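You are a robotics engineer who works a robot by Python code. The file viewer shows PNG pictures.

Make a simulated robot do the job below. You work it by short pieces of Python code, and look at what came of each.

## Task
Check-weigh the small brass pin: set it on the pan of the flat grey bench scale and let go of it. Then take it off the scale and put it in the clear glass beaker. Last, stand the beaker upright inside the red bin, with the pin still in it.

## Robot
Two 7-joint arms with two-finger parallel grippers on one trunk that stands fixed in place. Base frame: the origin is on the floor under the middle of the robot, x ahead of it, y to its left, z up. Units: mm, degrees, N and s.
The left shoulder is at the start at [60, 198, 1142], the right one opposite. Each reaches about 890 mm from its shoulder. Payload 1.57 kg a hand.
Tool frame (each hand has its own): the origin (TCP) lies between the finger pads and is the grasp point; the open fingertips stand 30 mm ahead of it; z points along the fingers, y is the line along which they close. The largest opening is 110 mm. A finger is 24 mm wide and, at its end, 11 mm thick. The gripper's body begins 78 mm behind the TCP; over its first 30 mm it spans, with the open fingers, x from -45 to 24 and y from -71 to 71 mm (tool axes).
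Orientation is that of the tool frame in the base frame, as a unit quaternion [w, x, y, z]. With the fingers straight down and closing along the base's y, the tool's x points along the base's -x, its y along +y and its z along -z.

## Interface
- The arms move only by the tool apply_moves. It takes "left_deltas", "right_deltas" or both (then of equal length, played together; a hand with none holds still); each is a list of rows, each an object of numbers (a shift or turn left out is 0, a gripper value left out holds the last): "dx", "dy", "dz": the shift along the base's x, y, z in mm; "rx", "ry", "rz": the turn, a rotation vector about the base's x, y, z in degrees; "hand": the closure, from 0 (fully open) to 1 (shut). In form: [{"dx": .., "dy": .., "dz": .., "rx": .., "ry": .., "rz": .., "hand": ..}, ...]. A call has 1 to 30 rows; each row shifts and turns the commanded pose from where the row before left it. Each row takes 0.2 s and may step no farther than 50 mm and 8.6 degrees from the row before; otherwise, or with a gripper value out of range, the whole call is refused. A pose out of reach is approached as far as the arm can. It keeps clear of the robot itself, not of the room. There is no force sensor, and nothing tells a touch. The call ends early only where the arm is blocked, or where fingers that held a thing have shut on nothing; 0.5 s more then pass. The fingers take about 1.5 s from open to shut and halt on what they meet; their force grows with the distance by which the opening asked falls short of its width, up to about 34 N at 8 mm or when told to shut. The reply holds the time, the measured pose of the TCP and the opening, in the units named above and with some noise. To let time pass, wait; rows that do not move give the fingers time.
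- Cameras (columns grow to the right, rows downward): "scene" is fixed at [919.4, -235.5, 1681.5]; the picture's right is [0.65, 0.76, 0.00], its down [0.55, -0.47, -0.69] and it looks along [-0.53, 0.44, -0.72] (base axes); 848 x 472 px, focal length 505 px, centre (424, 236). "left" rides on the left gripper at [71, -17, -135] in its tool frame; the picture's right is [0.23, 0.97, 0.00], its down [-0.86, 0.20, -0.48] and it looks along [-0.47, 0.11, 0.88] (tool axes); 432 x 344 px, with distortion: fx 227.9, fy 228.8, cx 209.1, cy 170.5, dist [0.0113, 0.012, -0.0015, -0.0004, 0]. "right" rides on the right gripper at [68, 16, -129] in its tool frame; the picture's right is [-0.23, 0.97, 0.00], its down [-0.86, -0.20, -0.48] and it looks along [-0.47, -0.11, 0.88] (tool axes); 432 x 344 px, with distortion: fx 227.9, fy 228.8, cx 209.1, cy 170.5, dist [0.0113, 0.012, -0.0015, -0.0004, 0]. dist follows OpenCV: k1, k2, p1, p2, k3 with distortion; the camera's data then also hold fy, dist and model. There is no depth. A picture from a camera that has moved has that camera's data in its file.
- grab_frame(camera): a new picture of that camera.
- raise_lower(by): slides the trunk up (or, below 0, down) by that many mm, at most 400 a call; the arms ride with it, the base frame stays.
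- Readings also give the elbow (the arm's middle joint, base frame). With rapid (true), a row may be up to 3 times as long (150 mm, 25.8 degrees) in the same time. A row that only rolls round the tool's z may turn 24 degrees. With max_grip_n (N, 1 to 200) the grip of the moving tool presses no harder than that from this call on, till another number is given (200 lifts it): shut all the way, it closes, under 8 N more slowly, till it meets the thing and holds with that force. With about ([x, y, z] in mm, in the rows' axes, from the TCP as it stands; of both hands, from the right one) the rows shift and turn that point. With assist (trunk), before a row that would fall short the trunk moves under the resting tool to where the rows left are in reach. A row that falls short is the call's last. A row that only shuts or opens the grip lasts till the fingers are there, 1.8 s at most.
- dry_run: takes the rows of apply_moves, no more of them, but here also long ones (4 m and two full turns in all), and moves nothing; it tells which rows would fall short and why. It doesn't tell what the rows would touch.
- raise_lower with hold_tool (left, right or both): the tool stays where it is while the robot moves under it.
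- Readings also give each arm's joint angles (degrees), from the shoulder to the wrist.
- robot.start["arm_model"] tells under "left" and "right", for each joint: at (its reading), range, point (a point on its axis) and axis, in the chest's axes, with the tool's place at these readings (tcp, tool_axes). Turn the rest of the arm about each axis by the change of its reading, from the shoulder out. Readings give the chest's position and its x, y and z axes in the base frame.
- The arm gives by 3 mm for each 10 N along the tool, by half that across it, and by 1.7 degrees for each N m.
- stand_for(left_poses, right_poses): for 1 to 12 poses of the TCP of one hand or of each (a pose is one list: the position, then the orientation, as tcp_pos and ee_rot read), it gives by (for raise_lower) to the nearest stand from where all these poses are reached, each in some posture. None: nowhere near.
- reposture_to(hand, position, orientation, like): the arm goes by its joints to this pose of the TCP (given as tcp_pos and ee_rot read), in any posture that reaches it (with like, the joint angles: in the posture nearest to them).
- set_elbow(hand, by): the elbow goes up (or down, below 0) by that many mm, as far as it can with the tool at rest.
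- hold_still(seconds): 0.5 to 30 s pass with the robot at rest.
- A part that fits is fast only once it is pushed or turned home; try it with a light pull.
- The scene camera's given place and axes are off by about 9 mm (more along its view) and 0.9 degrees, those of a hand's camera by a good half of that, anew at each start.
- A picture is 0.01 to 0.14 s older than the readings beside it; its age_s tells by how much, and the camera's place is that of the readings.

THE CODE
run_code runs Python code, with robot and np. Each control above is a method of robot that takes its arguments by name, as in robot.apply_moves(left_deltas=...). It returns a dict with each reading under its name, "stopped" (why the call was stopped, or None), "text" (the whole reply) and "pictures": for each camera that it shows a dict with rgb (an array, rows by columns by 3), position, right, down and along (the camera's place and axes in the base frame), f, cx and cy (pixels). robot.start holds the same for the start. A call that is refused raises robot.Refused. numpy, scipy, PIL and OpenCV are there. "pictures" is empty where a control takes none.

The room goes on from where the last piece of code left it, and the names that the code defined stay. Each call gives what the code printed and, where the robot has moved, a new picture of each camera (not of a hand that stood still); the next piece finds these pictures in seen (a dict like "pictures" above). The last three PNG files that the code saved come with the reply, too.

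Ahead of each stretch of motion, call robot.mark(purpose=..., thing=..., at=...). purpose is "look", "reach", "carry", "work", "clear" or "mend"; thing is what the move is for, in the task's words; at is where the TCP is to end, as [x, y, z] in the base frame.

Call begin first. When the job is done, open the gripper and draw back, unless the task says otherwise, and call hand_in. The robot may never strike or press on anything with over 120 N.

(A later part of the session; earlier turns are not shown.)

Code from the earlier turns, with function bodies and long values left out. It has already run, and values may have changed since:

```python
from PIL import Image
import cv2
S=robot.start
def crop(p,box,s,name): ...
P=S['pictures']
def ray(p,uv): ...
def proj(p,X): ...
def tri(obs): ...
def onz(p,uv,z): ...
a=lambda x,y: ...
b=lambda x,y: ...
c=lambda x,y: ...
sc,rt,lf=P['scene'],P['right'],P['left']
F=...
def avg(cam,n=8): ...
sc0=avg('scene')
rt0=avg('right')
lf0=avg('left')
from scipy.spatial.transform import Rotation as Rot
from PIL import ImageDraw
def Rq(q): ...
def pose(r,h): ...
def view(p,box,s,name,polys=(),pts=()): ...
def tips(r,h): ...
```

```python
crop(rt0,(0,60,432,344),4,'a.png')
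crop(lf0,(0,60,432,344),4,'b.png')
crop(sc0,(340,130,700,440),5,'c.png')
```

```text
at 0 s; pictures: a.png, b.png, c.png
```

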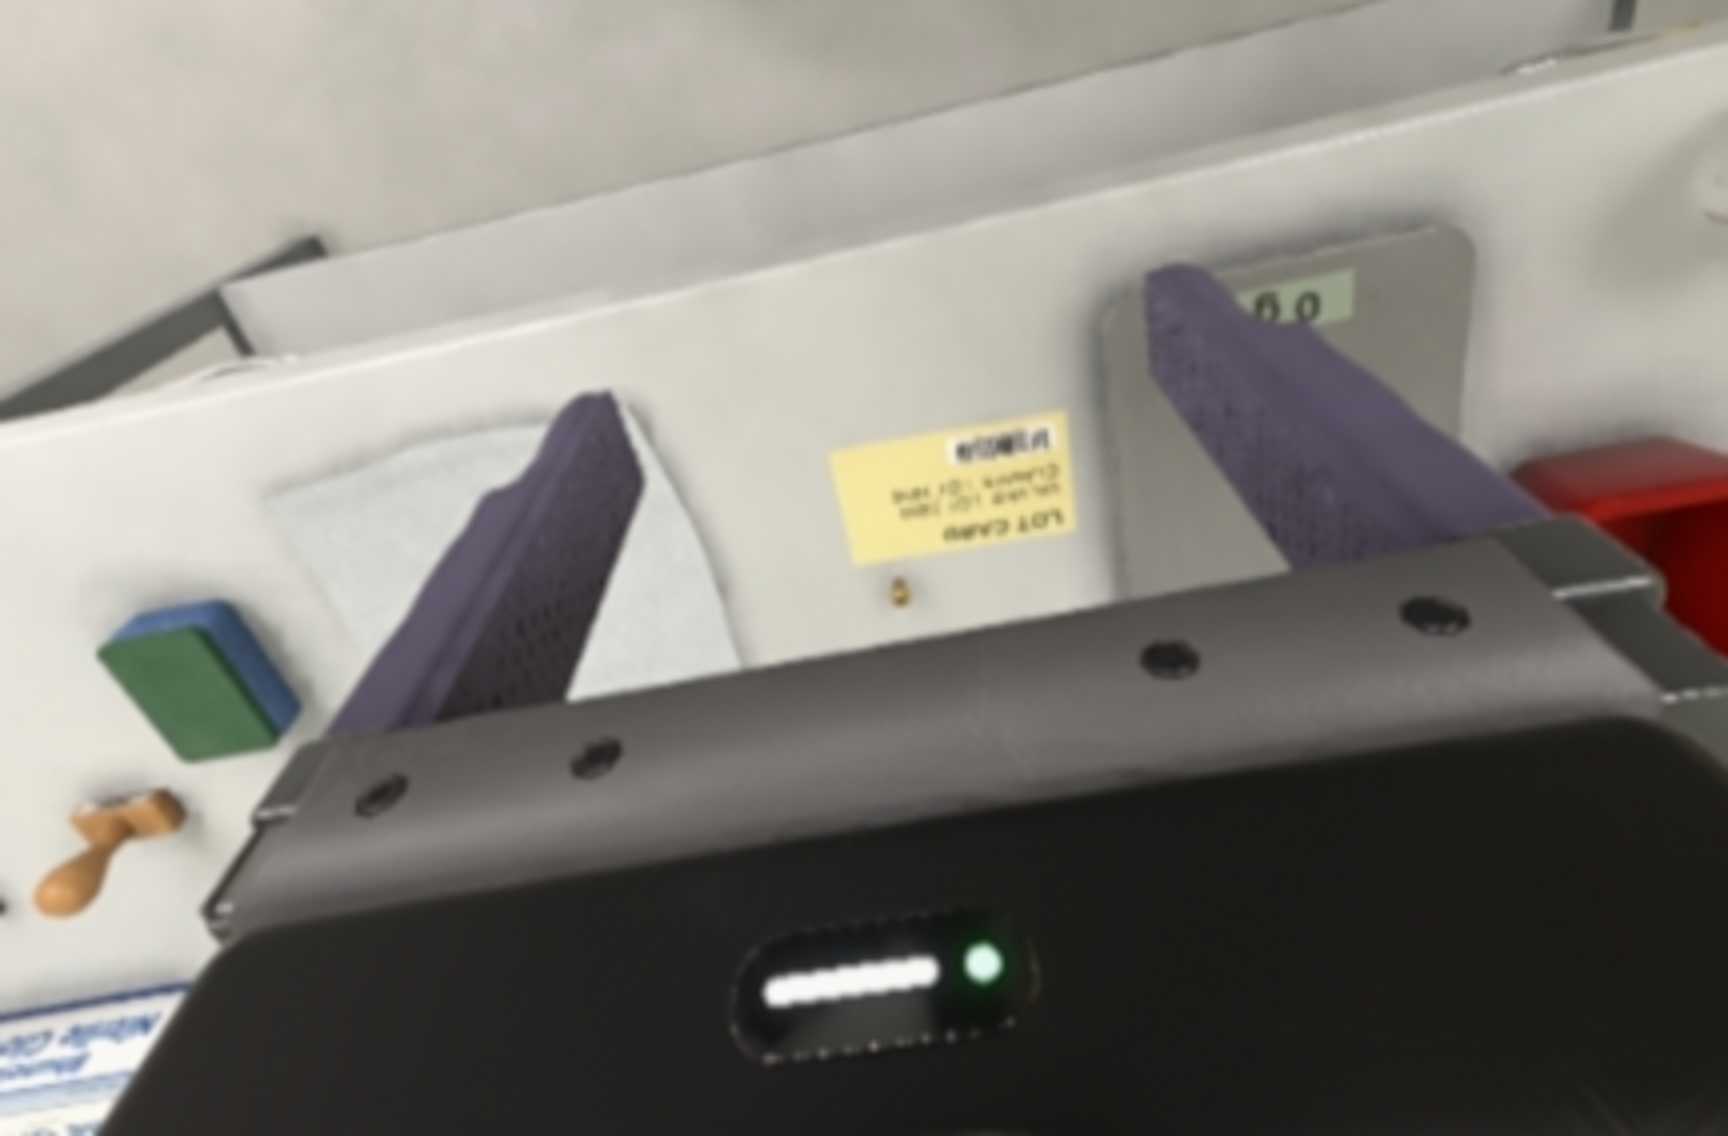

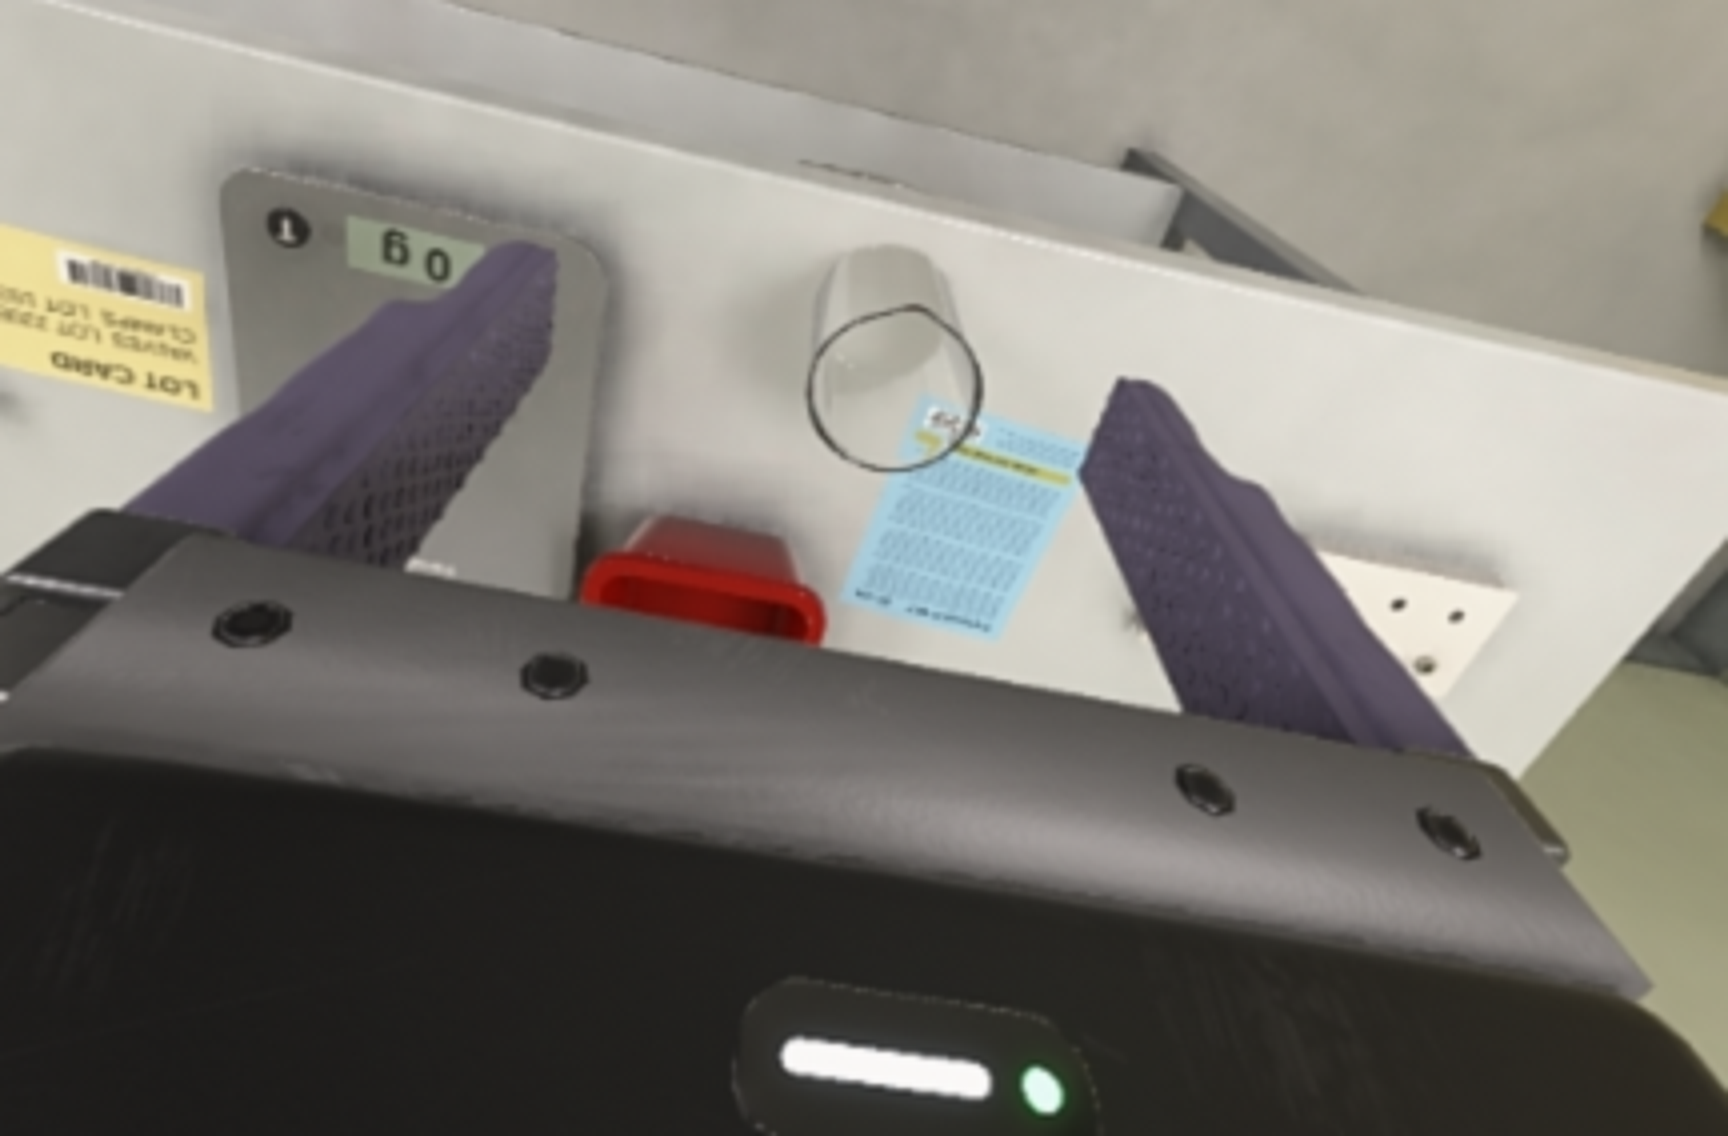

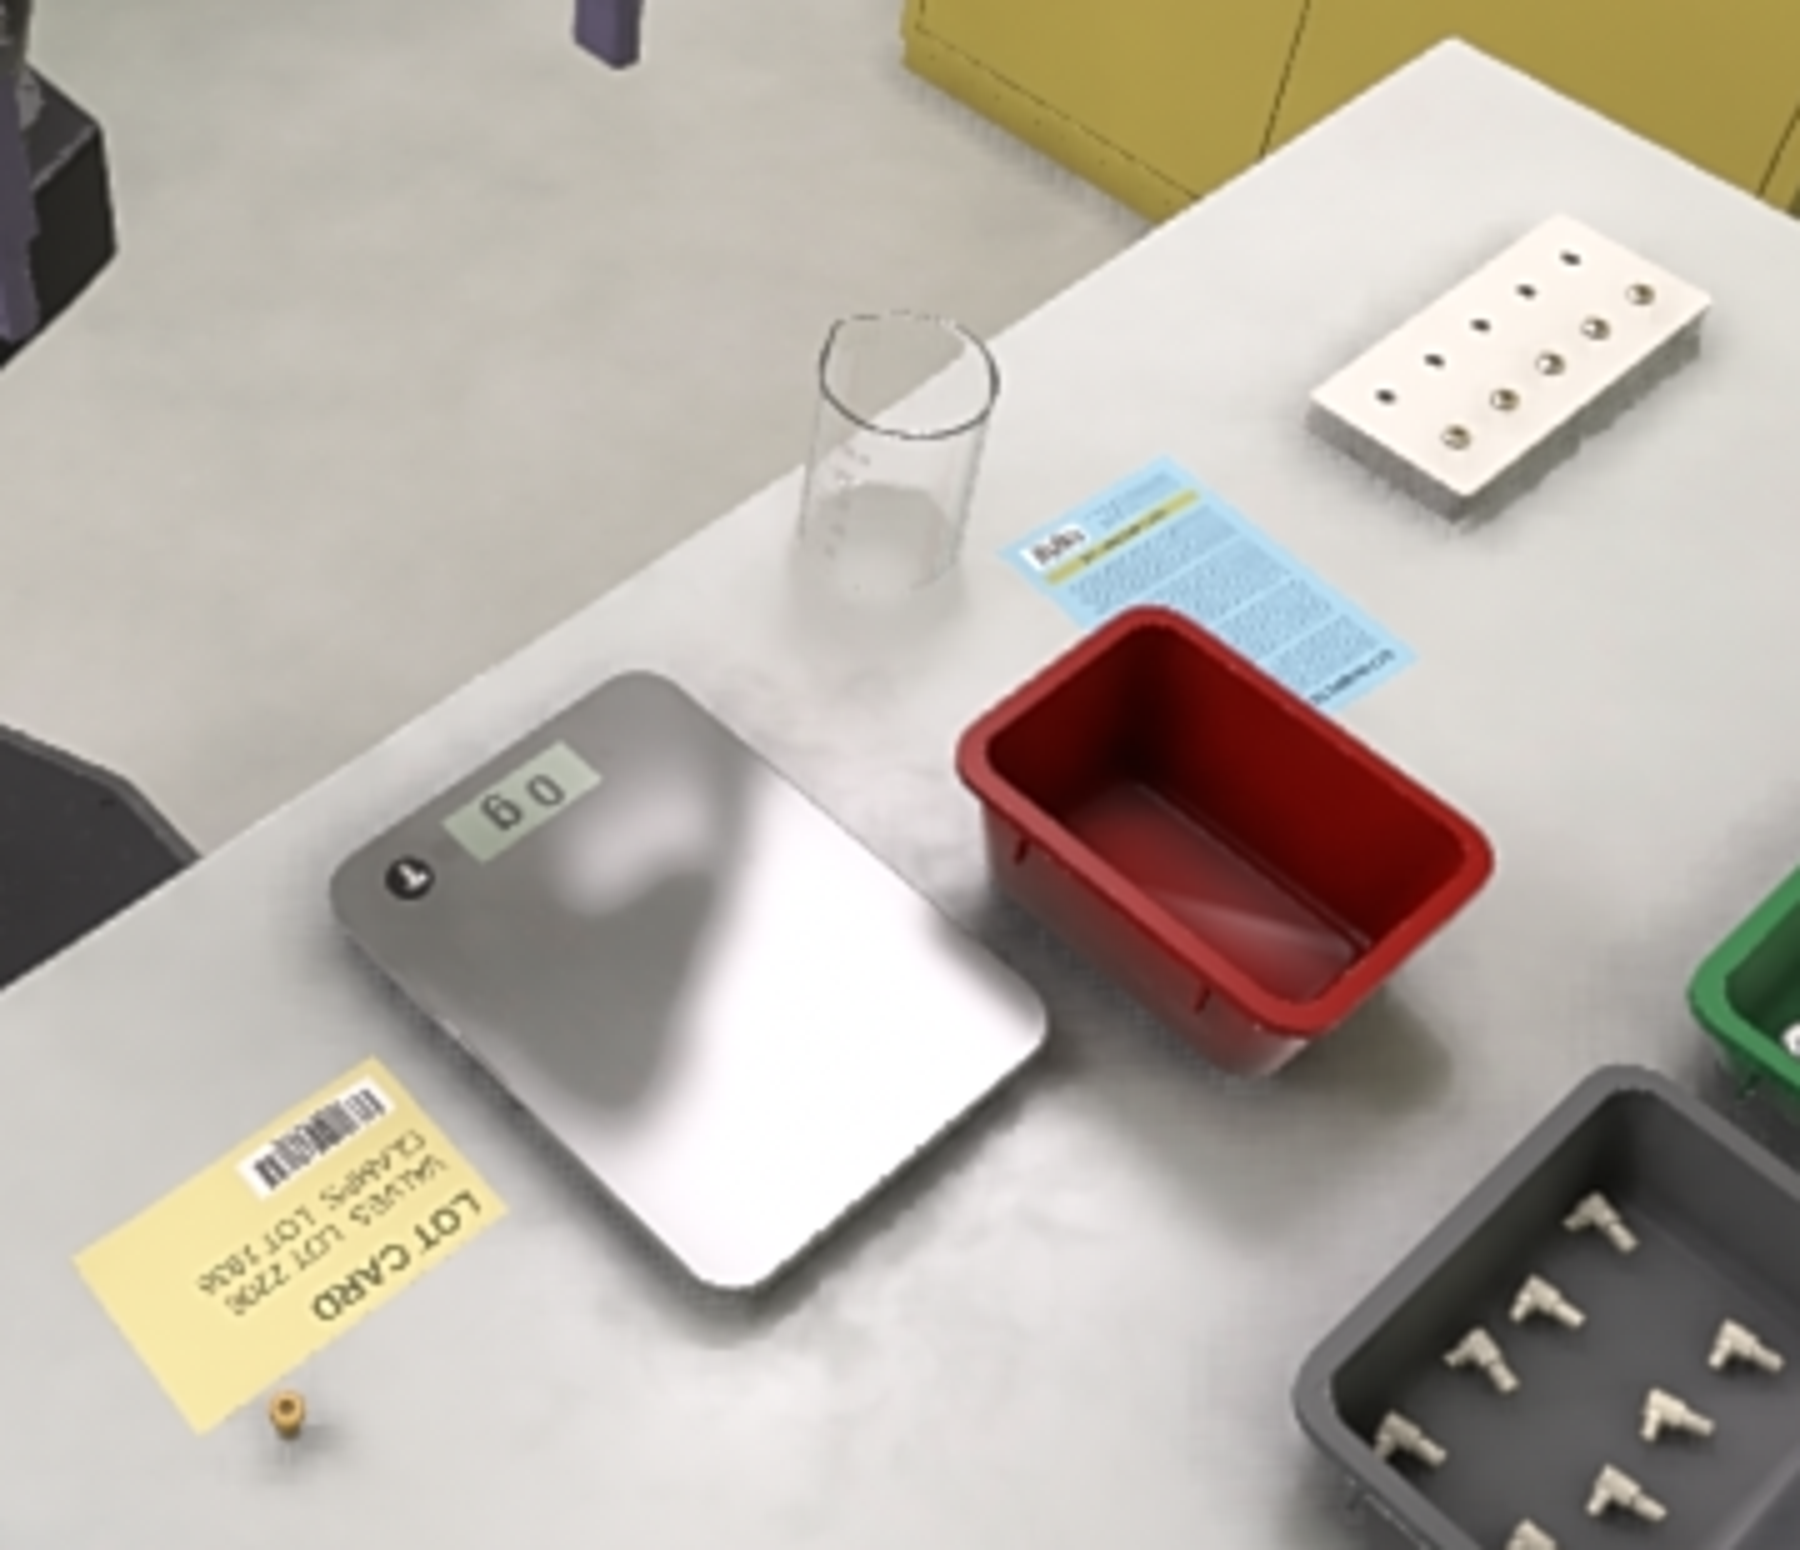

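```python
from scipy.optimize import least_squares
FR={'s0':('scene',sc0,S),'r0':('right',rt0,S),'l0':('left',lf0,S)}
OB=[]
def add(fr,org,s,d,sig=.5):
    for k,(x,y) in d.items(): OB.append((fr,k,np.array([org[0]+x/s-.5,org[1]+y/s-.5]),sig))
add('s0',(340,130),5,{'t:cnl':(374,1054),'t:cfl':(510,1209),'t:cnr':(70,1260),'t:cfr':(200,1437),'s:T':(409,878),'s:dnl':(561,740),'s:dfl':(603,779),'s:dnr':(442,822),'s:dfr':(483,863),'s:zero':(544,792),
 't:bnr':(997,552),'t:bfl':(1419,656),'b:h5':(1570,259),'b:h4':(1526,291),'b:c':(1562,210),'w:spout':(838,320)})
add('r0',(0,60),4,{'t:cnl':(1067,409),'t:cfl':(1076,532),'t:cnr':(829,452),'t:cfr':(855,567),'s:dnl':(1354,268),'s:dfl':(1352,318),'s:zero':(1308,307),
 'R:s1':(381,794),'R:s2':(596,758),'R:s3':(1170,659),'R:s4':(1434,615),'R:led':(983,962)})
add('l0',(0,60),4,{'t:cnl':(205,272),'t:cfl':(213,412),'s:T':(288,228),'s:dnr':(347,214),'s:dfr':(347,268),'s:zero':(438,266),'t:bnr':(922,393),'t:bfl':(998,642),'b:h5':(1456,616),'b:h4':(1398,604),'b:c':(1519,592),'w:spout':(915,306),
 'L:s1':(252,623),'L:s2':(554,676),'L:s3':(1205,790),'L:s4':(1449,832),'L:led':(1043,1090)})
add('r0',(110,110),6,{'fR:++i':(1057,105),'fR:-+i':(1062,258),'fR:+-i':(256,285),'fR:--i':(308,422)},1.)
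add('l0',(90,100),6,{'fL:+-i':(295,135),'fL:--i':(285,300),'fL:++i':(1138,325),'fL:-+i':(1078,468)},1.)
add('s0',(430,20),8,{'fL:++i':(590,738),'fL:-+i':(661,783),'fL:-+o':(688,765),'fL:+-o':(200,947),'fL:--o':(268,993),'fL:--i':(302,978)},.8)
add('s0',(220,100),7,{'fR:++i':(798,638),'fR:-+i':(857,692),'fR:-+o':(893,670),'fR:--i':(402,938),'fR:--o':(357,953),'fR:+-o':(298,890)},.8)
def corr(p,c):
    q=dict(p);M=np.stack([p['right'],p['down'],p['along']],1)
    q['position']=p['position']+M@c[:3]
    M2=M@Rot.from_rotvec(np.radians(c[3:])).as_matrix()
    q['right'],q['down'],q['along']=M2.T;return q
HN={'R':'right','L':'left'}
V={'scene':np.zeros(6),'right':np.zeros(6),'left':np.zeros(6),'zt':np.array([911.]),'zs':np.array([931.]),'zb':np.array([935.]),
   'screw':np.array([22,-85,25,45.]),'led':np.array([24,8,-120.]),'fin':np.array([11.,10.,30.])}
def point(V,fr,k):
    t,n=k.split(':');r=FR[fr][2]
    if t in 'tsb': return np.r_[V[k],V['z'+t]]
    if t=='w': return V[k]
    h=HN[t[-1]];T,R=pose(r,h)
    if t[0]=='f':
        sx,sy=[1 if ch=='+' else -1 for ch in n[:2]]
        L=[sx*V['fin'][0],sy*(r[h+'_finger_gap']/2+(V['fin'][1] if n[2]=='o' else 0)),V['fin'][2]]
    elif n=='led': L=V['led']
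    else:
        s=V['screw'];L=[s[0],{'s1':-s[3],'s2':-s[2],'s3':s[2],'s4':s[3]}[n],s[1]]
    return T+R@np.array(L)
def camof(V,fr):
    q=corr(FR[fr][1],V[FR[fr][0]])
    if 'n:'+fr in V: q=corr(q,V['n:'+fr])
    return q
def solve(verbose=True):
    global V
    for fr,k,uv,sg in OB:
        t=k.split(':')[0]
        if k not in V and t in('t','s','b'): V[k]=onz(camof(V,fr),uv,V['z'+t][0])[:2]
        if k not in V and t=='w': V[k]=tri([(camof(V,f),u) for f,kk,u,_ in OB if kk==k])[0]
        if FR[fr][0]!='scene' and 'n:'+fr not in V: V['n:'+fr]=np.zeros(6)
    ks=list(V);ix=np.cumsum([0]+[len(V[k]) for k in ks])
    un=lambda x:{k:x[ix[i]:ix[i+1]] for i,k in enumerate(ks)}
    def res(x):
        W=un(x);C={fr:camof(W,fr) for fr in FR};out=[]
        for fr,k,uv,sg in OB: out.append((proj(C[fr],point(W,fr,k))[0]-uv)/sg)
        out.append(W['scene']/[6,6,12,.6,.6,.6])
        for h in('left','right'): out.append(W[h]/[4,4,7,.4,.4,.4])
        out.append((W['fin']-[11.5,10.5,30])/[1,1,.4])
        for k in W:
            if k[:2]=='n:': out.append(W[k]/[.3,.3,.3,.07,.07,.07])
        return np.concatenate(out)
    o=least_squares(res,np.concatenate([V[k] for k in ks]),loss='soft_l1',f_scale=2,x_scale='jac')
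    V=un(o.x);sd=un(np.sqrt(np.diag(np.linalg.pinv(o.jac.T@o.jac))))
    rr=res(o.x)
    print('cost',o.cost,len(OB))
    if verbose:
        for k in ks:
            if k[:2]!='n:': print(k,np.round(V[k],2).tolist(),'+-',sd[k])
    for i,(fr,k,uv,sg) in enumerate(OB):
        e=rr[2*i:2*i+2]
        if np.abs(e).max()>1.8: print('  big',fr,k,e*sg)
solve()
```

```text
cost 15.751443739323975 65
scene [0.35, -1.94, -1.02, -1.14, -0.7, 0.06] +- [3.2 3.9 2.3 0.3 0.2 0.1]
right [-7.87, 1.01, -15.49, 0.43, -0.31, -0.0] +- [0.5 0.9 1.  0.3 0.1 0.1]
left [-0.91, 2.43, 1.66, -0.1, -0.3, 0.03] +- [0.7 0.9 0.9 0.2 0.2 0.1]
zt [899.76] +- [1.8]
zs [917.94] +- [1.5]
zb [917.11] +- [2.3]
screw [22.8, -86.12, 24.77, 45.11] +- [1.6 1.6 0.7 1.3]
led [24.34, 6.36, -109.79] +- [1.8 0.2 1.2]
fin [11.29, 10.44, 30.05] +- [0.3 0.5 0.4]
t:cnl [543.58, 45.46] +- [1.3 0.9]
t:cfl [620.27, 42.24] +- [1.4 1. ]
t:cnr [539.84, -81.81] +- [1.4 1. ]
t:cfr [616.34, -84.48] +- [1.5 1. ]
s:T [504.38, 94.49] +- [1.3 0.9]
s:dnl [492.1, 179.14] +- [1.3 1.1]
s:dfl [516.52, 178.9] +- [1.3 1.1]
s:dnr [492.36, 119.84] +- [1.2 0.9]
s:dfr [516.93, 119.28] +- [1.3 0.9]
s:zero [506.58, 158.71] +- [1.2 0.9]
t:bnr [525.81, 393.55] +- [1.4 1.4]
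t:bfl [672.45, 480.84] +- [1.6 1.9]
b:h5 [582.02, 714.26] +- [1.6 3. ]
b:h4 [581.92, 679.75] +- [1.6 2.8]
b:c [560.27, 739.26] +- [1.6 3.2]
w:spout [449.39, 361.91, 996.01] +- [1.  1.  1.7]
at 0 s; pictures: none, as the robot has not moved
```

```python
cs,cr,cl=camof(V,'s0'),camof(V,'r0'),camof(V,'l0')
U=lambda org,s,x,y:(org[0]+x/s-.5,org[1]+y/s-.5)
print('pin top',tri([(cs,U((380,395),24,417,392)),(cr,U((207,190),24,433,475))]))
print('pin base',onz(cs,U((380,395),24,425,505),900),onz(cr,U((207,190),24,427,372),900))
print('rim',tri([(cs,U((485,180),12,441,300)),(cl,U((90,100),6,802,346))]))
for q in [(673,346),(932,346),(802,467)]: print(onz(cl,U((90,100),6,*q),996))
for q in [(232,280),(652,320),(470,450),(420,150)]: print(onz(cs,U((485,180),12,*q),996))
print('scale');
for q in [(330,890),(635,670),(1048,1025),(730,1290)]: print(onz(cs,U((340,130),5,*q),918))
print('bin',tri([(cs,U((520,240),8,92,325)),(cl,U((0,60),4,600,558))]),tri([(cs,U((520,240),8,400,87)),(cl,U((0,60),4,818,594))]))
for q in [(140,322),(402,120),(905,490),(640,725)]: print(onz(cs,U((520,240),8,*q),975))
for q in [(375,370),(745,635)]: print(onz(cs,U((520,240),8,*q),902))
print(robot.dry_run(right_deltas=[dict(dx=240,dy=-30,dz=-190),dict(dz=-62),dict(dz=40),dict(dx=-30,dy=210),dict(dz=-22),dict(dz=100),dict(dx=-110,dy=210),dict(dz=-110)])['text'])
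print(robot.dry_run(left_deltas=[dict(dx=190,dy=-170,dz=-190),dict(dz=-44),dict(dz=100),dict(dx=-110,dy=210),dict(dz=-110),dict(dz=150),dict(dx=230,dy=-50),dict(dz=-100)])['text'])
```

```text
pin top (array([632.3, -61.5, 916.6]), [0.4, 0.4])
pin base [632.6 -61.7 900. ] [632.7 -61.7 900. ]
rim (array([486.7, 364.2, 991.7]), [0.4, 0.4])
[492.2 330.2 996. ]
[476.7 396.1 996. ]
[519.8 372.4 996. ]
[464.3 338.4 996. ]
[514.8 383.5 996. ]
[516.  339.1 996. ]
[462.6 384.8 996. ]
scale
[489.5  69.  918. ]
[485.4 224.4 918. ]
[694.9 225.2 918. ]
[694.   71.7 918. ]
bin (array([614.6, 255.3, 967.1]), [1.1, 1.1]) (array([613.2, 361.6, 966.3]), [2.3, 2.3])
[624.6 259.7 975. ]
[624.2 349.4 975. ]
[758.9 349.5 975. ]
[758.6 259.5 975. ]
[640.3 342.7 902. ]
[742.7 348.  902. ]
right hand would fall short: row 4, 6, 7, 8 (row 4: joint 6 at its end (1 is at the shoulder); short by 15.0 mm and 0.0 degrees; no clear posture reaches the last pose from here; with assist the robot looks for a place from which the rows are in reach)
left hand would fall short: row 7, 8 (row 7: joint 6 at its end (1 is at the shoulder); short by 112.0 mm and 0.0 degrees; no clear posture reaches the last pose from here; it does with the tool turned by [21.0, -21.0, 0.0] degrees about the base axes; with assist the robot looks for a place from which the rows are in reach)
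at 0 s; pictures: scene
```

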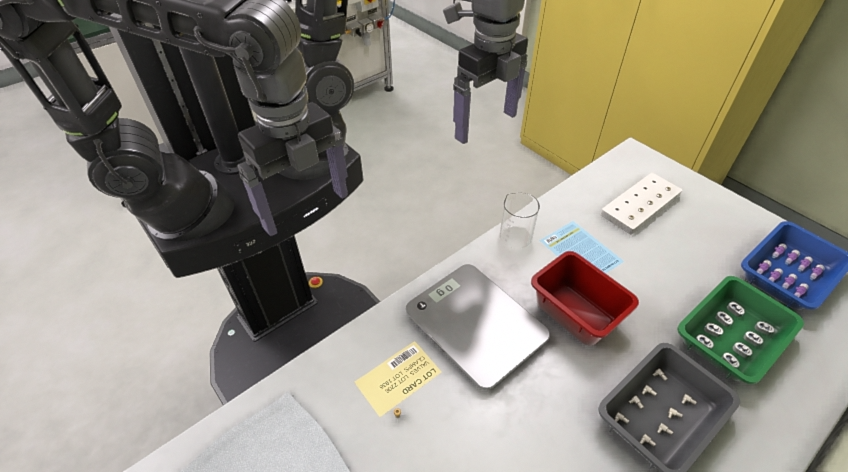

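```python
R0=Rq([0,0,1,0])
def Rt(tilt=0,yaw=0): return Rot.from_euler('z',yaw,degrees=True).as_matrix()@Rot.from_euler('y',-tilt,degrees=True).as_matrix()@R0
CMD={h:(pose(S,h)[0],pose(S,h)[1]) for h in('left','right')}
def row(p0,Ra,p1,Rb,hand=None):
    d=np.array(p1,float)-p0;w=np.degrees(Rot.from_matrix(Rb@Ra.T).as_rotvec())
    r=dict(zip(['dx','dy','dz','rx','ry','rz'],map(float,np.r_[d,w])))
    if hand is not None:r['hand']=float(hand)
    return r
def dry(h,wps):
    p,R=CMD[h];rows=[]
    for q,Rb in wps: rows.append(row(p,R,q,Rb));p,R=np.array(q,float),Rb
    return robot.dry_run(**{h+'_deltas':rows})['text']
for tx,ty in[(595,147),(585,140),(580,130)]:
    print(tx,ty,dry('right',[((620,-60,1010),R0),((632,-62,970),R0),((632,-62,933),R0),((632,-62,968),R0),((tx,ty,968),R0),((tx,ty,951),R0),((tx,ty,975),R0),((480,-50,1040),R0)]))
for t in(15,20,25,30,35,40):
    print(t,dry('left',[((590,150,1020),R0),((590,140,951),R0),((590,140,1000),R0),((520,290,1050),R0),((487,364,1050),R0),((487,364,940),R0),((487,364,1040),R0),((480,364,1000),Rt(t)),((480,364,1090),Rt(t)),((680,308,1090),Rt(t)),((680,308,1000),Rt(t))]))
```

```text
595 147 every row is in reach
585 140 every row is in reach
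580 130 every row is in reach
15 every row is in reach
20 every row is in reach
25 every row is in reach
30 every row is in reach
35 every row is in reach
40 every row is in reach
at 0 s; pictures: scene
```

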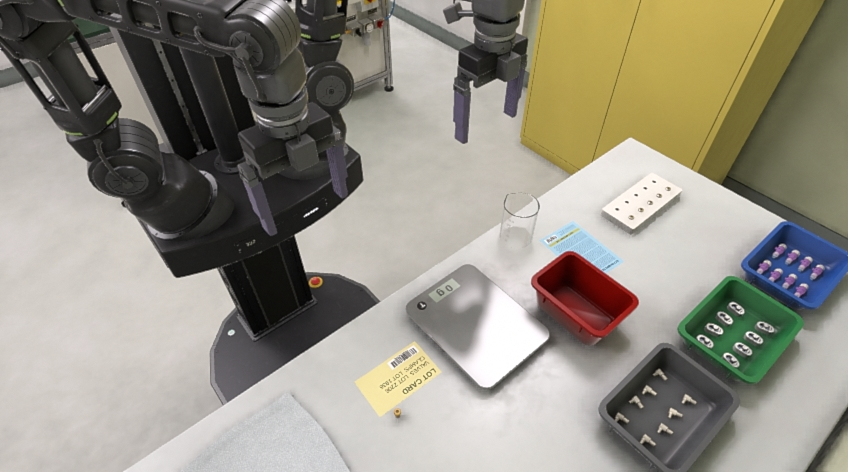

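```python
from scipy.spatial.transform import Slerp
def curve(pts,rad):
    pts=[np.array(p,float) for p in pts];out=[pts[0]]
    for i in range(1,len(pts)-1):
        a_,b_,c_=pts[i-1:i+2];la,lc=np.linalg.norm(a_-b_),np.linalg.norm(c_-b_)
        r=rad[i-1] if np.ndim(rad) else rad
        A=b_+(a_-b_)/la*min(r,la*(1 if i==1 else .5));C=b_+(c_-b_)/lc*min(r,lc*(1 if i==len(pts)-2 else .5))
        out+=[(1-t)**2*A+2*t*(1-t)*b_+t*t*C for t in np.linspace(0,1,20)]
    out.append(pts[-1]);out=np.array(out)
    s=np.r_[0,np.cumsum(np.linalg.norm(np.diff(out,axis=0),axis=1))]
    return (lambda u:np.array([np.interp(u*s[-1],s,out[:,k]) for k in range(3)])),s[-1]
def ease(n):
    w=np.minimum(1,np.minimum((np.arange(n)+.7)/2.7,(n-np.arange(n)-.3)/3.2));return np.cumsum(w)/w.sum()
GAP={'left':110.,'right':110.}
def plan(h,pts,n,R=None,gap=None,rad=30,rspan=(0,1),gspan=(0,1)):
    p,Ra=CMD[h];R=Ra if R is None else R
    f,L=curve([p]+list(pts),rad);sl=Slerp([0,1],Rot.from_matrix([Ra,R]));rows=[];path=[]
    cl_=lambda u,s:float(np.clip((u-s[0])/(s[1]-s[0]),0,1))
    for u in ease(n):
        q=f(u);Rb=sl(cl_(u,rspan)).as_matrix()
        rows.append(row(p,Ra,q,Rb,None if gap is None else 1-(GAP[h]+(gap-GAP[h])*cl_(u,gspan))/110));p,Ra=q,Rb;path.append(q)
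    return dict(h=h,rows=rows,end=(p,Ra),gap=gap,path=np.array(path))
def check(*pl): return robot.dry_run(**{p['h']+'_deltas':p['rows'] for p in pl})['text']
def go(*pl,**kw):
    global last
    t=check(*pl)
    if 'every row is in reach' not in t: print('NOT RUN',t);return
    last=robot.apply_moves(**{p['h']+'_deltas':p['rows'] for p in pl},**kw)
    for p in pl:
        CMD[p['h']]=p['end']
        if p['gap'] is not None: GAP[p['h']]=p['gap']
    print(last['stopped'],last['text']);return last
robot.mark(purpose='reach',thing='small brass pin',at=[632,-62,934])
go(plan('right',[(620,-61,1000),(631,-62,968)],12,R=R0,gap=36,gspan=(0,.8)))
```

```text
None time_s: 3.5
left_tcp_pos: [411.5, 323.4, 1184.8]
left_ee_rot: [0.0, 0.0, 1.0, 0.0]
left_finger_gap: 110.0
left_joint angles: [75.6, -12.0, 63.2, 100.1, -9.0, 80.9, -11.5]
left_elbow: [80.3, 250.7, 1447.7]
right_tcp_pos: [629.7, -63.6, 969.8]
right_ee_rot: [0.0, -0.001, 1.0, 0.002]
right_finger_gap: 35.8
right_joint angles: [-30.8, 59.1, -30.9, 62.4, 7.4, 67.3, 9.5]
right_elbow: [310.3, -123.3, 1309.9]
right joints allow a turn about the tool's z of: [180.0, -200.0]
trunk travel left (down, up): [-590.0, 0.0]
chest position: [2.8, 1.3, 1141.6]
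chest axes: [[1.0, 0.0, -0.0018], [0.0, 1.0, -0.0007], [0.0018, 0.0007, 1.0]]
at 4 s; pictures: scene, right
```

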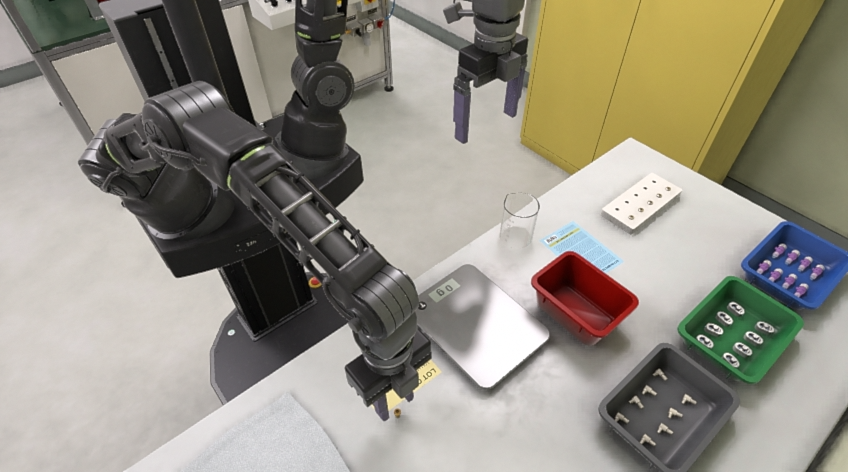

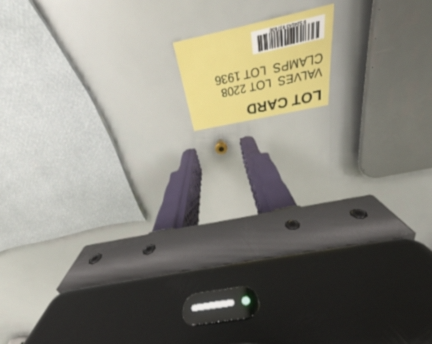

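```python
r=robot.grab_frame(camera='right');print(r.keys(),r['text'])
def snap(cam,name,n=8):
    ps=[];rs=[]
    for i in range(n):
        r=robot.grab_frame(camera=cam);ps.append(r['pictures'][cam]);rs.append(r)
    p=dict(ps[-1]);p['rgb']=np.mean([q['rgb'] for q in ps],0).round().astype(np.uint8)
    for k in('position','right','down','along'):p[k]=np.mean([q[k] for q in ps],0)
    rr={k:v for k,v in last.items() if k!='pictures'}
    for k in('left_tcp_pos','right_tcp_pos','left_finger_gap','right_finger_gap'):
        if k in rs[0]: rr[k]=np.mean([x[k] for x in rs],0)
    FR[name]=(cam,p,rr);print(name,p['position'],np.std([q['position'] for q in ps],0));return p
r1=snap('right','r1');s1=snap('scene','s1')
pinm=[(632.4,-61.6,900),(632.4,-61.6,916.6)]
view(camof(V,'r1'),(160,0,350,190),7,'a.png',pts=[point(V,'r1',k) for k in('t:cnl','t:cfl','t:cnr','t:cfr')]+pinm)
crop(r1,(201,127,241,167),24,'b.png')
crop(s1,(360,380,430,440),14,'c.png')
```

```text
dict_keys(['stopped', 'text', 'taken', 'pictures']) taken
r1 [ 561.1  -48.  1098.2] [0. 0. 0.]
s1 [ 919.4 -235.5 1681.5] [0. 0. 0.]
at 4 s; pictures: a.png, b.png, c.png
```

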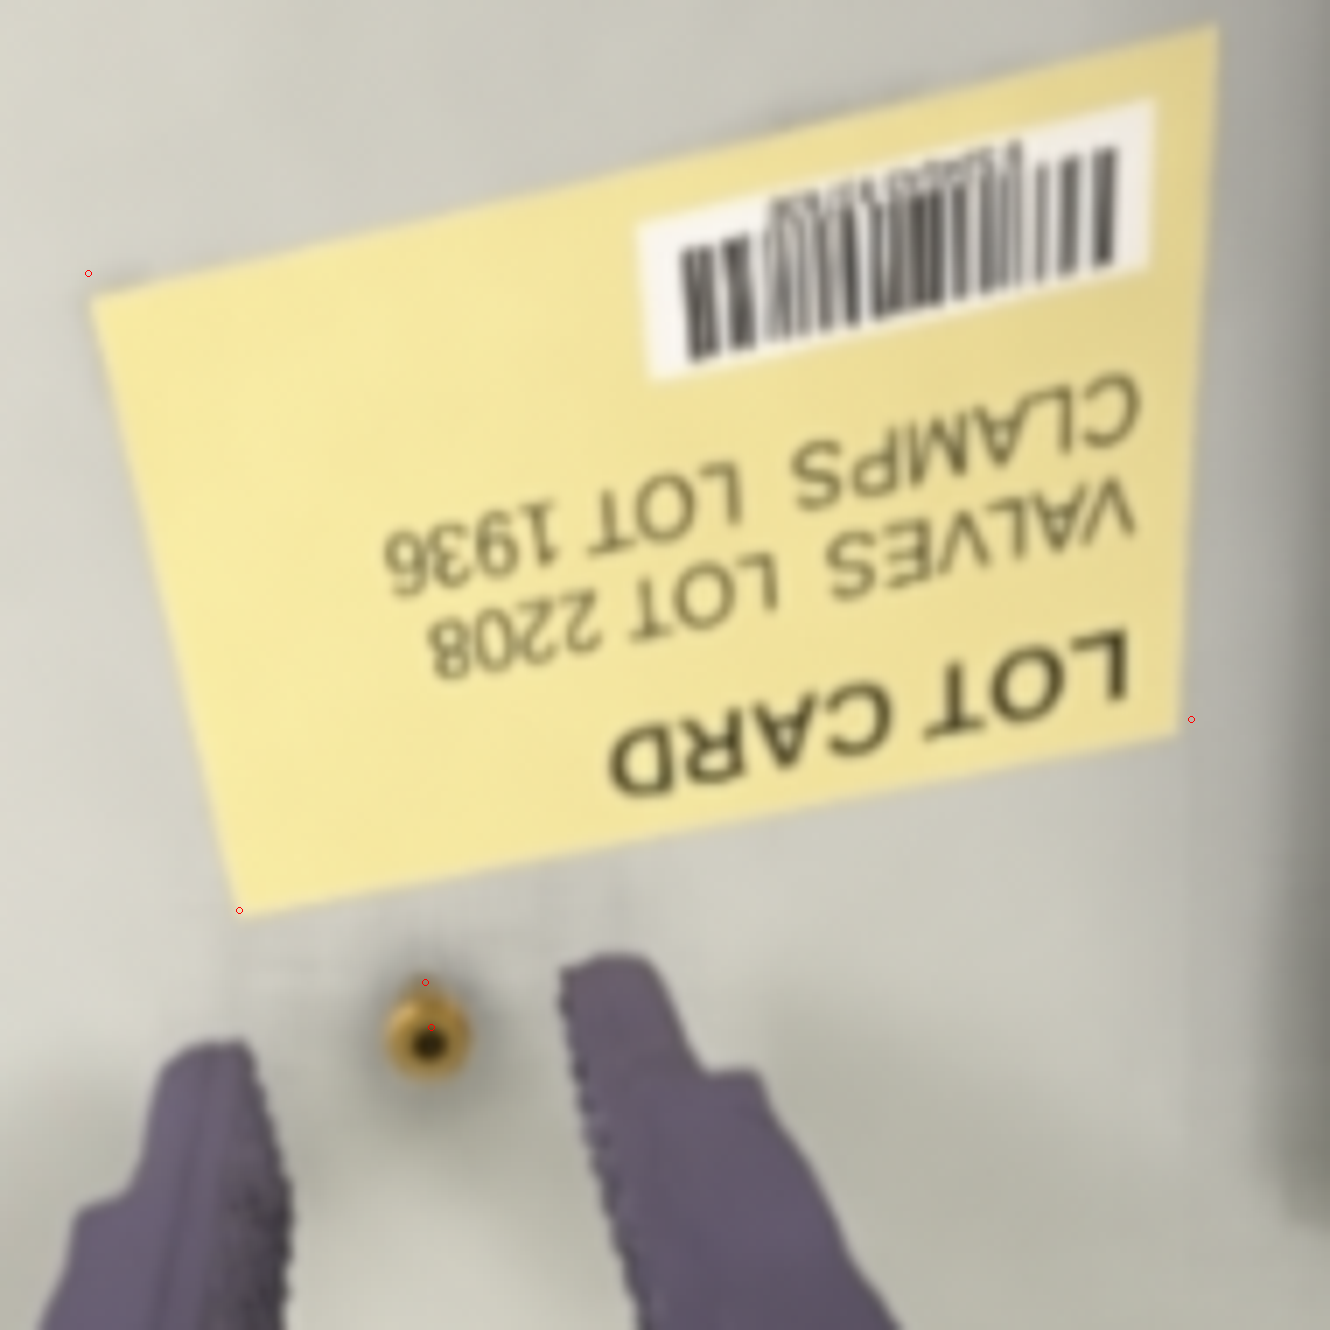

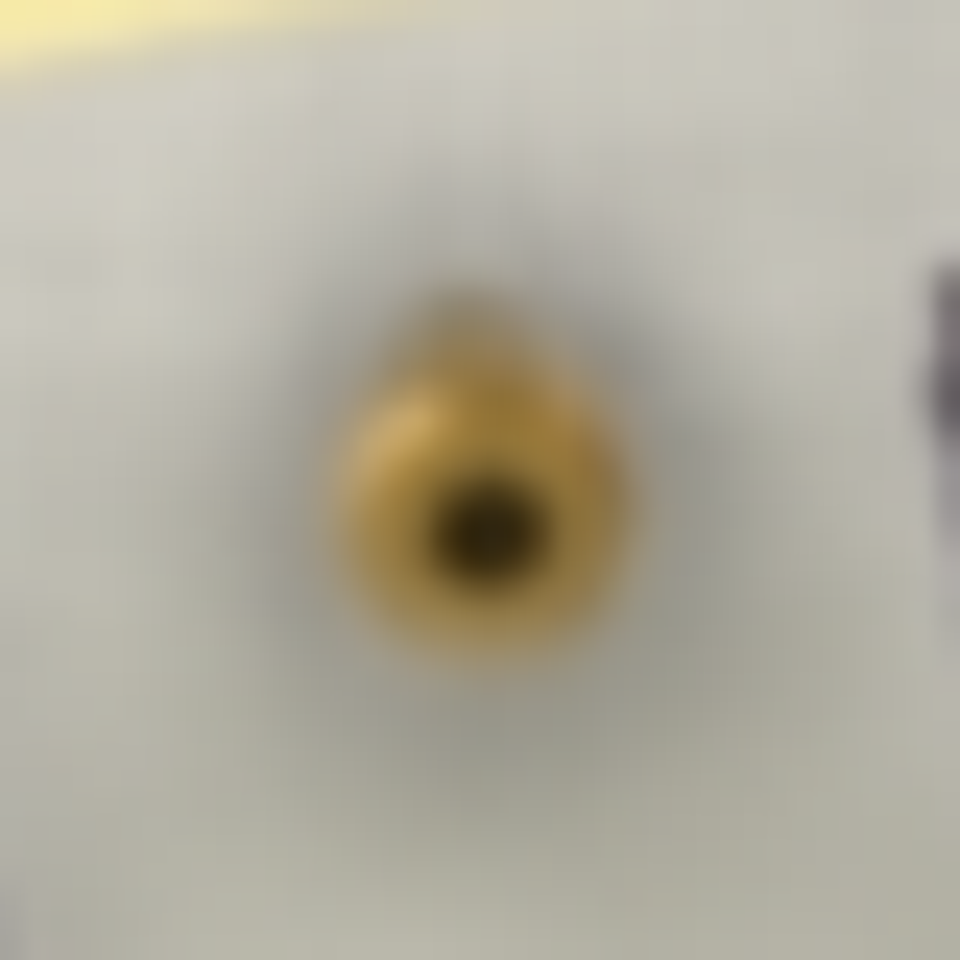

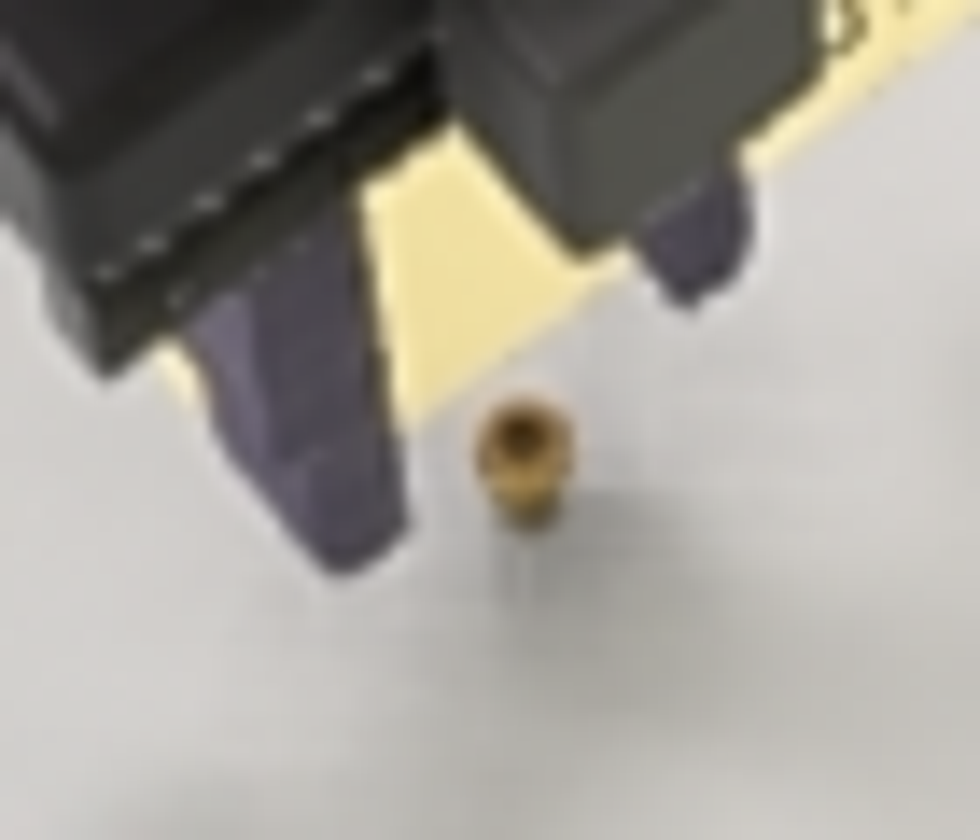

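```python
np.set_printoptions(precision=2,suppress=True)
def incam(p,r,h):
    T,R=pose(r,h);M=np.stack([p['right'],p['down'],p['along']],1)
    return R.T@(p['position']-T),np.degrees(Rot.from_matrix(R.T@M).as_rotvec())
print(incam(P['right'],S,'right'),incam(rt0,S,'right'))
print(incam(r1,last,'right'),incam(seen['right'],last,'right'), last['pictures'].keys())
print(incam(P['left'],S,'left'),incam(lf0,S,'left'))
add('r1',(160,0),7,{'t:cnl':(1221,19),'t:cfl':(1178,735),'t:cnr':(88,300),'t:cfr':(239,921)},.35)
add('r1',(160,0),7,{'fR:++i':(560,968),'fR:+-i':(247,1038)},.8)
add('r1',(201,127),24,{'w:pin':(490,533)},.3)
add('s0',(380,395),24,{'w:pin':(417,392)},.3)
add('s1',(360,380),14,{'fR:--i':(410,533),'fR:--o':(338,583),'fR:-+i':(688,312)},.7)
solve()
```

```text
(array([  70.  ,   16.44, -129.43]), array([-20.52, -25.67, 100.66])) (array([  70.  ,   16.44, -129.43]), array([-20.52, -25.67, 100.66]))
(array([  68.57,   16.25, -128.34]), array([-20.33, -25.58, 100.79])) (array([  68.57,   16.25, -128.34]), array([-20.33, -25.58, 100.79])) dict_keys([])
(array([  74.73,  -15.  , -135.35]), array([-24.11, -19.05,  75.03])) (array([  74.73,  -15.  , -135.35]), array([-24.11, -19.05,  75.03]))
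cost 23.330812353366117 76
scene [-1.33, -3.13, -2.29, -1.24, -0.58, 0.03] +- [2.79 3.19 1.24 0.21 0.19 0.09]
right [-7.68, 0.54, -16.79, 0.42, -0.39, 0.06] +- [0.42 0.59 0.85 0.16 0.11 0.12]
left [-1.11, 2.17, 0.78, -0.19, -0.26, -0.01] +- [0.63 0.64 0.84 0.16 0.15 0.11]
zt [899.18] +- [1.13]
zs [917.7] +- [1.11]
zb [916.02] +- [1.97]
screw [22.57, -86.07, 25.18, 45.85] +- [1.46 1.53 0.67 1.2 ]
led [23.97, 6.52, -110.01] +- [1.59 0.23 1.09]
fin [11.41, 10.56, 30.06] +- [0.24 0.48 0.4 ]
t:cnl [544.85, 44.58] +- [0.56 0.64]
t:cfl [621.12, 41.63] +- [0.57 0.62]
t:cnr [540.83, -82.41] +- [0.53 0.47]
t:cfr [616.87, -84.87] +- [0.54 0.48]
s:T [504.98, 94.15] +- [0.89 0.81]
s:dnl [492.65, 179.18] +- [0.95 0.93]
s:dfl [517.12, 178.92] +- [0.94 0.92]
s:dnr [492.94, 119.54] +- [0.89 0.81]
s:dfr [517.55, 118.98] +- [0.91 0.84]
s:zero [507.11, 158.59] +- [0.81 0.75]
t:bnr [526.52, 394.04] +- [1.1  1.17]
t:bfl [673.55, 481.77] +- [1.25 1.49]
b:h5 [582.86, 716.58] +- [1.4  2.61]
b:h4 [582.76, 681.87] +- [1.36 2.44]
b:c [561.01, 741.7] +- [1.42 2.73]
w:spout [449.73, 362.21, 995.45] +- [0.87 0.95 1.61]
w:pin [633.34, -61.97, 917.57] +- [0.49 0.42 1.16]
at 4 s; pictures: none, as the robot has not moved
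```

```python
import copy
NOM={}
for h,pp in(('right',rt0),('left',lf0)):
    t_,w_=incam(pp,S,h);NOM[h]=(t_,Rot.from_rotvec(np.radians(w_)).as_matrix())
def tied(fr):
    cam,p,r=FR[fr]
    if cam=='scene':return FR[fr]
    T,R=pose(r,cam);q=dict(p);q['position']=T+R@NOM[cam][0];q['right'],q['down'],q['along']=(R@NOM[cam][1]).T
    return cam,q,r
FRraw=dict(FR);Vraw=copy.deepcopy(V)
FR={k:tied(k) for k in FR}
solve()
print(CMD['right'][0])
```

```text
cost 20.943585655920586 76
scene [-0.54, -2.65, -1.98, -1.2, -0.63, 0.05] +- [2.79 3.18 1.23 0.21 0.19 0.09]
right [-7.79, 0.65, -16.25, 0.4, -0.38, 0.06] +- [0.41 0.58 0.83 0.16 0.11 0.12]
left [-0.94, 2.2, 1.12, -0.18, -0.31, 0.0] +- [0.63 0.64 0.83 0.15 0.15 0.11]
zt [899.58] +- [1.12]
zs [917.91] +- [1.11]
zb [916.54] +- [1.95]
screw [22.83, -86.19, 24.96, 45.45] +- [1.45 1.52 0.66 1.2 ]
led [24.3, 6.45, -109.98] +- [1.57 0.23 1.08]
fin [11.39, 10.51, 30.05] +- [0.24 0.48 0.4 ]
t:cnl [544.45, 44.61] +- [0.55 0.63]
t:cfl [620.84, 41.85] +- [0.56 0.62]
t:cnr [540.65, -82.47] +- [0.52 0.47]
t:cfr [616.82, -84.85] +- [0.54 0.49]
s:T [504.83, 94.13] +- [0.88 0.81]
s:dnl [492.57, 178.96] +- [0.94 0.92]
s:dfl [517.03, 178.71] +- [0.94 0.92]
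s:dnr [492.8, 119.51] +- [0.89 0.81]
s:dfr [517.4, 118.95] +- [0.91 0.83]
s:zero [507.02, 158.46] +- [0.81 0.75]
t:bnr [526.35, 393.66] +- [1.1  1.16]
t:bfl [673.23, 481.16] +- [1.24 1.49]
b:h5 [582.66, 715.39] +- [1.39 2.58]
b:h4 [582.56, 680.77] +- [1.35 2.42]
b:c [560.85, 740.45] +- [1.42 2.71]
w:spout [449.68, 362.0, 995.7] +- [0.87 0.94 1.6 ]
w:pin [633.29, -61.91, 917.91] +- [0.49 0.42 1.15]
[631. -62. 968.]
at 4 s; pictures: none, as the robot has not moved
```

```python
robot.mark(purpose='reach',thing='small brass pin',at=[633.3,-61.9,934])
go(plan('right',[(634,-61.2,955),(634,-61.2,933.5)],5,rad=8))
r2=snap('right','r2');s2=snap('scene','s2');FRraw['r2']=FR['r2'];FR['r2']=tied('r2')
print(incam(r2,last,'right'))
pinm=[np.r_[V['w:pin'][:2],V['zt']],V['w:pin']]
view(camof(V,'r2'),(175,115,275,195),12,'a.png',tips(last,'right'),pts=pinm)
view(camof(V,'s2'),(360,380,430,440),14,'b.png',tips(last,'right'),pts=pinm)
```

```text
None time_s: 4.8
left_tcp_pos: [411.5, 323.4, 1184.8]
left_ee_rot: [0.0, 0.0, 1.0, 0.0]
left_finger_gap: 110.0
left_joint angles: [75.6, -12.1, 63.1, 100.1, -8.9, 80.9, -11.5]
left_elbow: [80.3, 250.7, 1447.7]
right_tcp_pos: [633.3, -62.0, 935.2]
right_ee_rot: [0.0, -0.001, 1.0, 0.002]
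right_finger_gap: 35.8
right_joint angles: [-30.3, 62.8, -32.2, 62.2, 10.0, 64.2, 8.3]
right_elbow: [319.2, -118.3, 1291.3]
right joints allow a turn about the tool's z of: [180.0, -200.0]
trunk travel left (down, up): [-590.0, 0.0]
chest position: [2.8, 1.3, 1141.4]
chest axes: [[1.0, 0.0, -0.0018], [0.0, 1.0, -0.0007], [0.0018, 0.0007, 1.0]]
r2 [ 564.4  -45.9 1063.3] [0. 0. 0.]
s2 [ 919.4 -235.5 1681.5] [0. 0. 0.]
(array([  68.87,   16.75, -128.03]), array([-20.3 , -25.62, 100.85]))
at 5 s; pictures: scene, right, a.png, b.png
```

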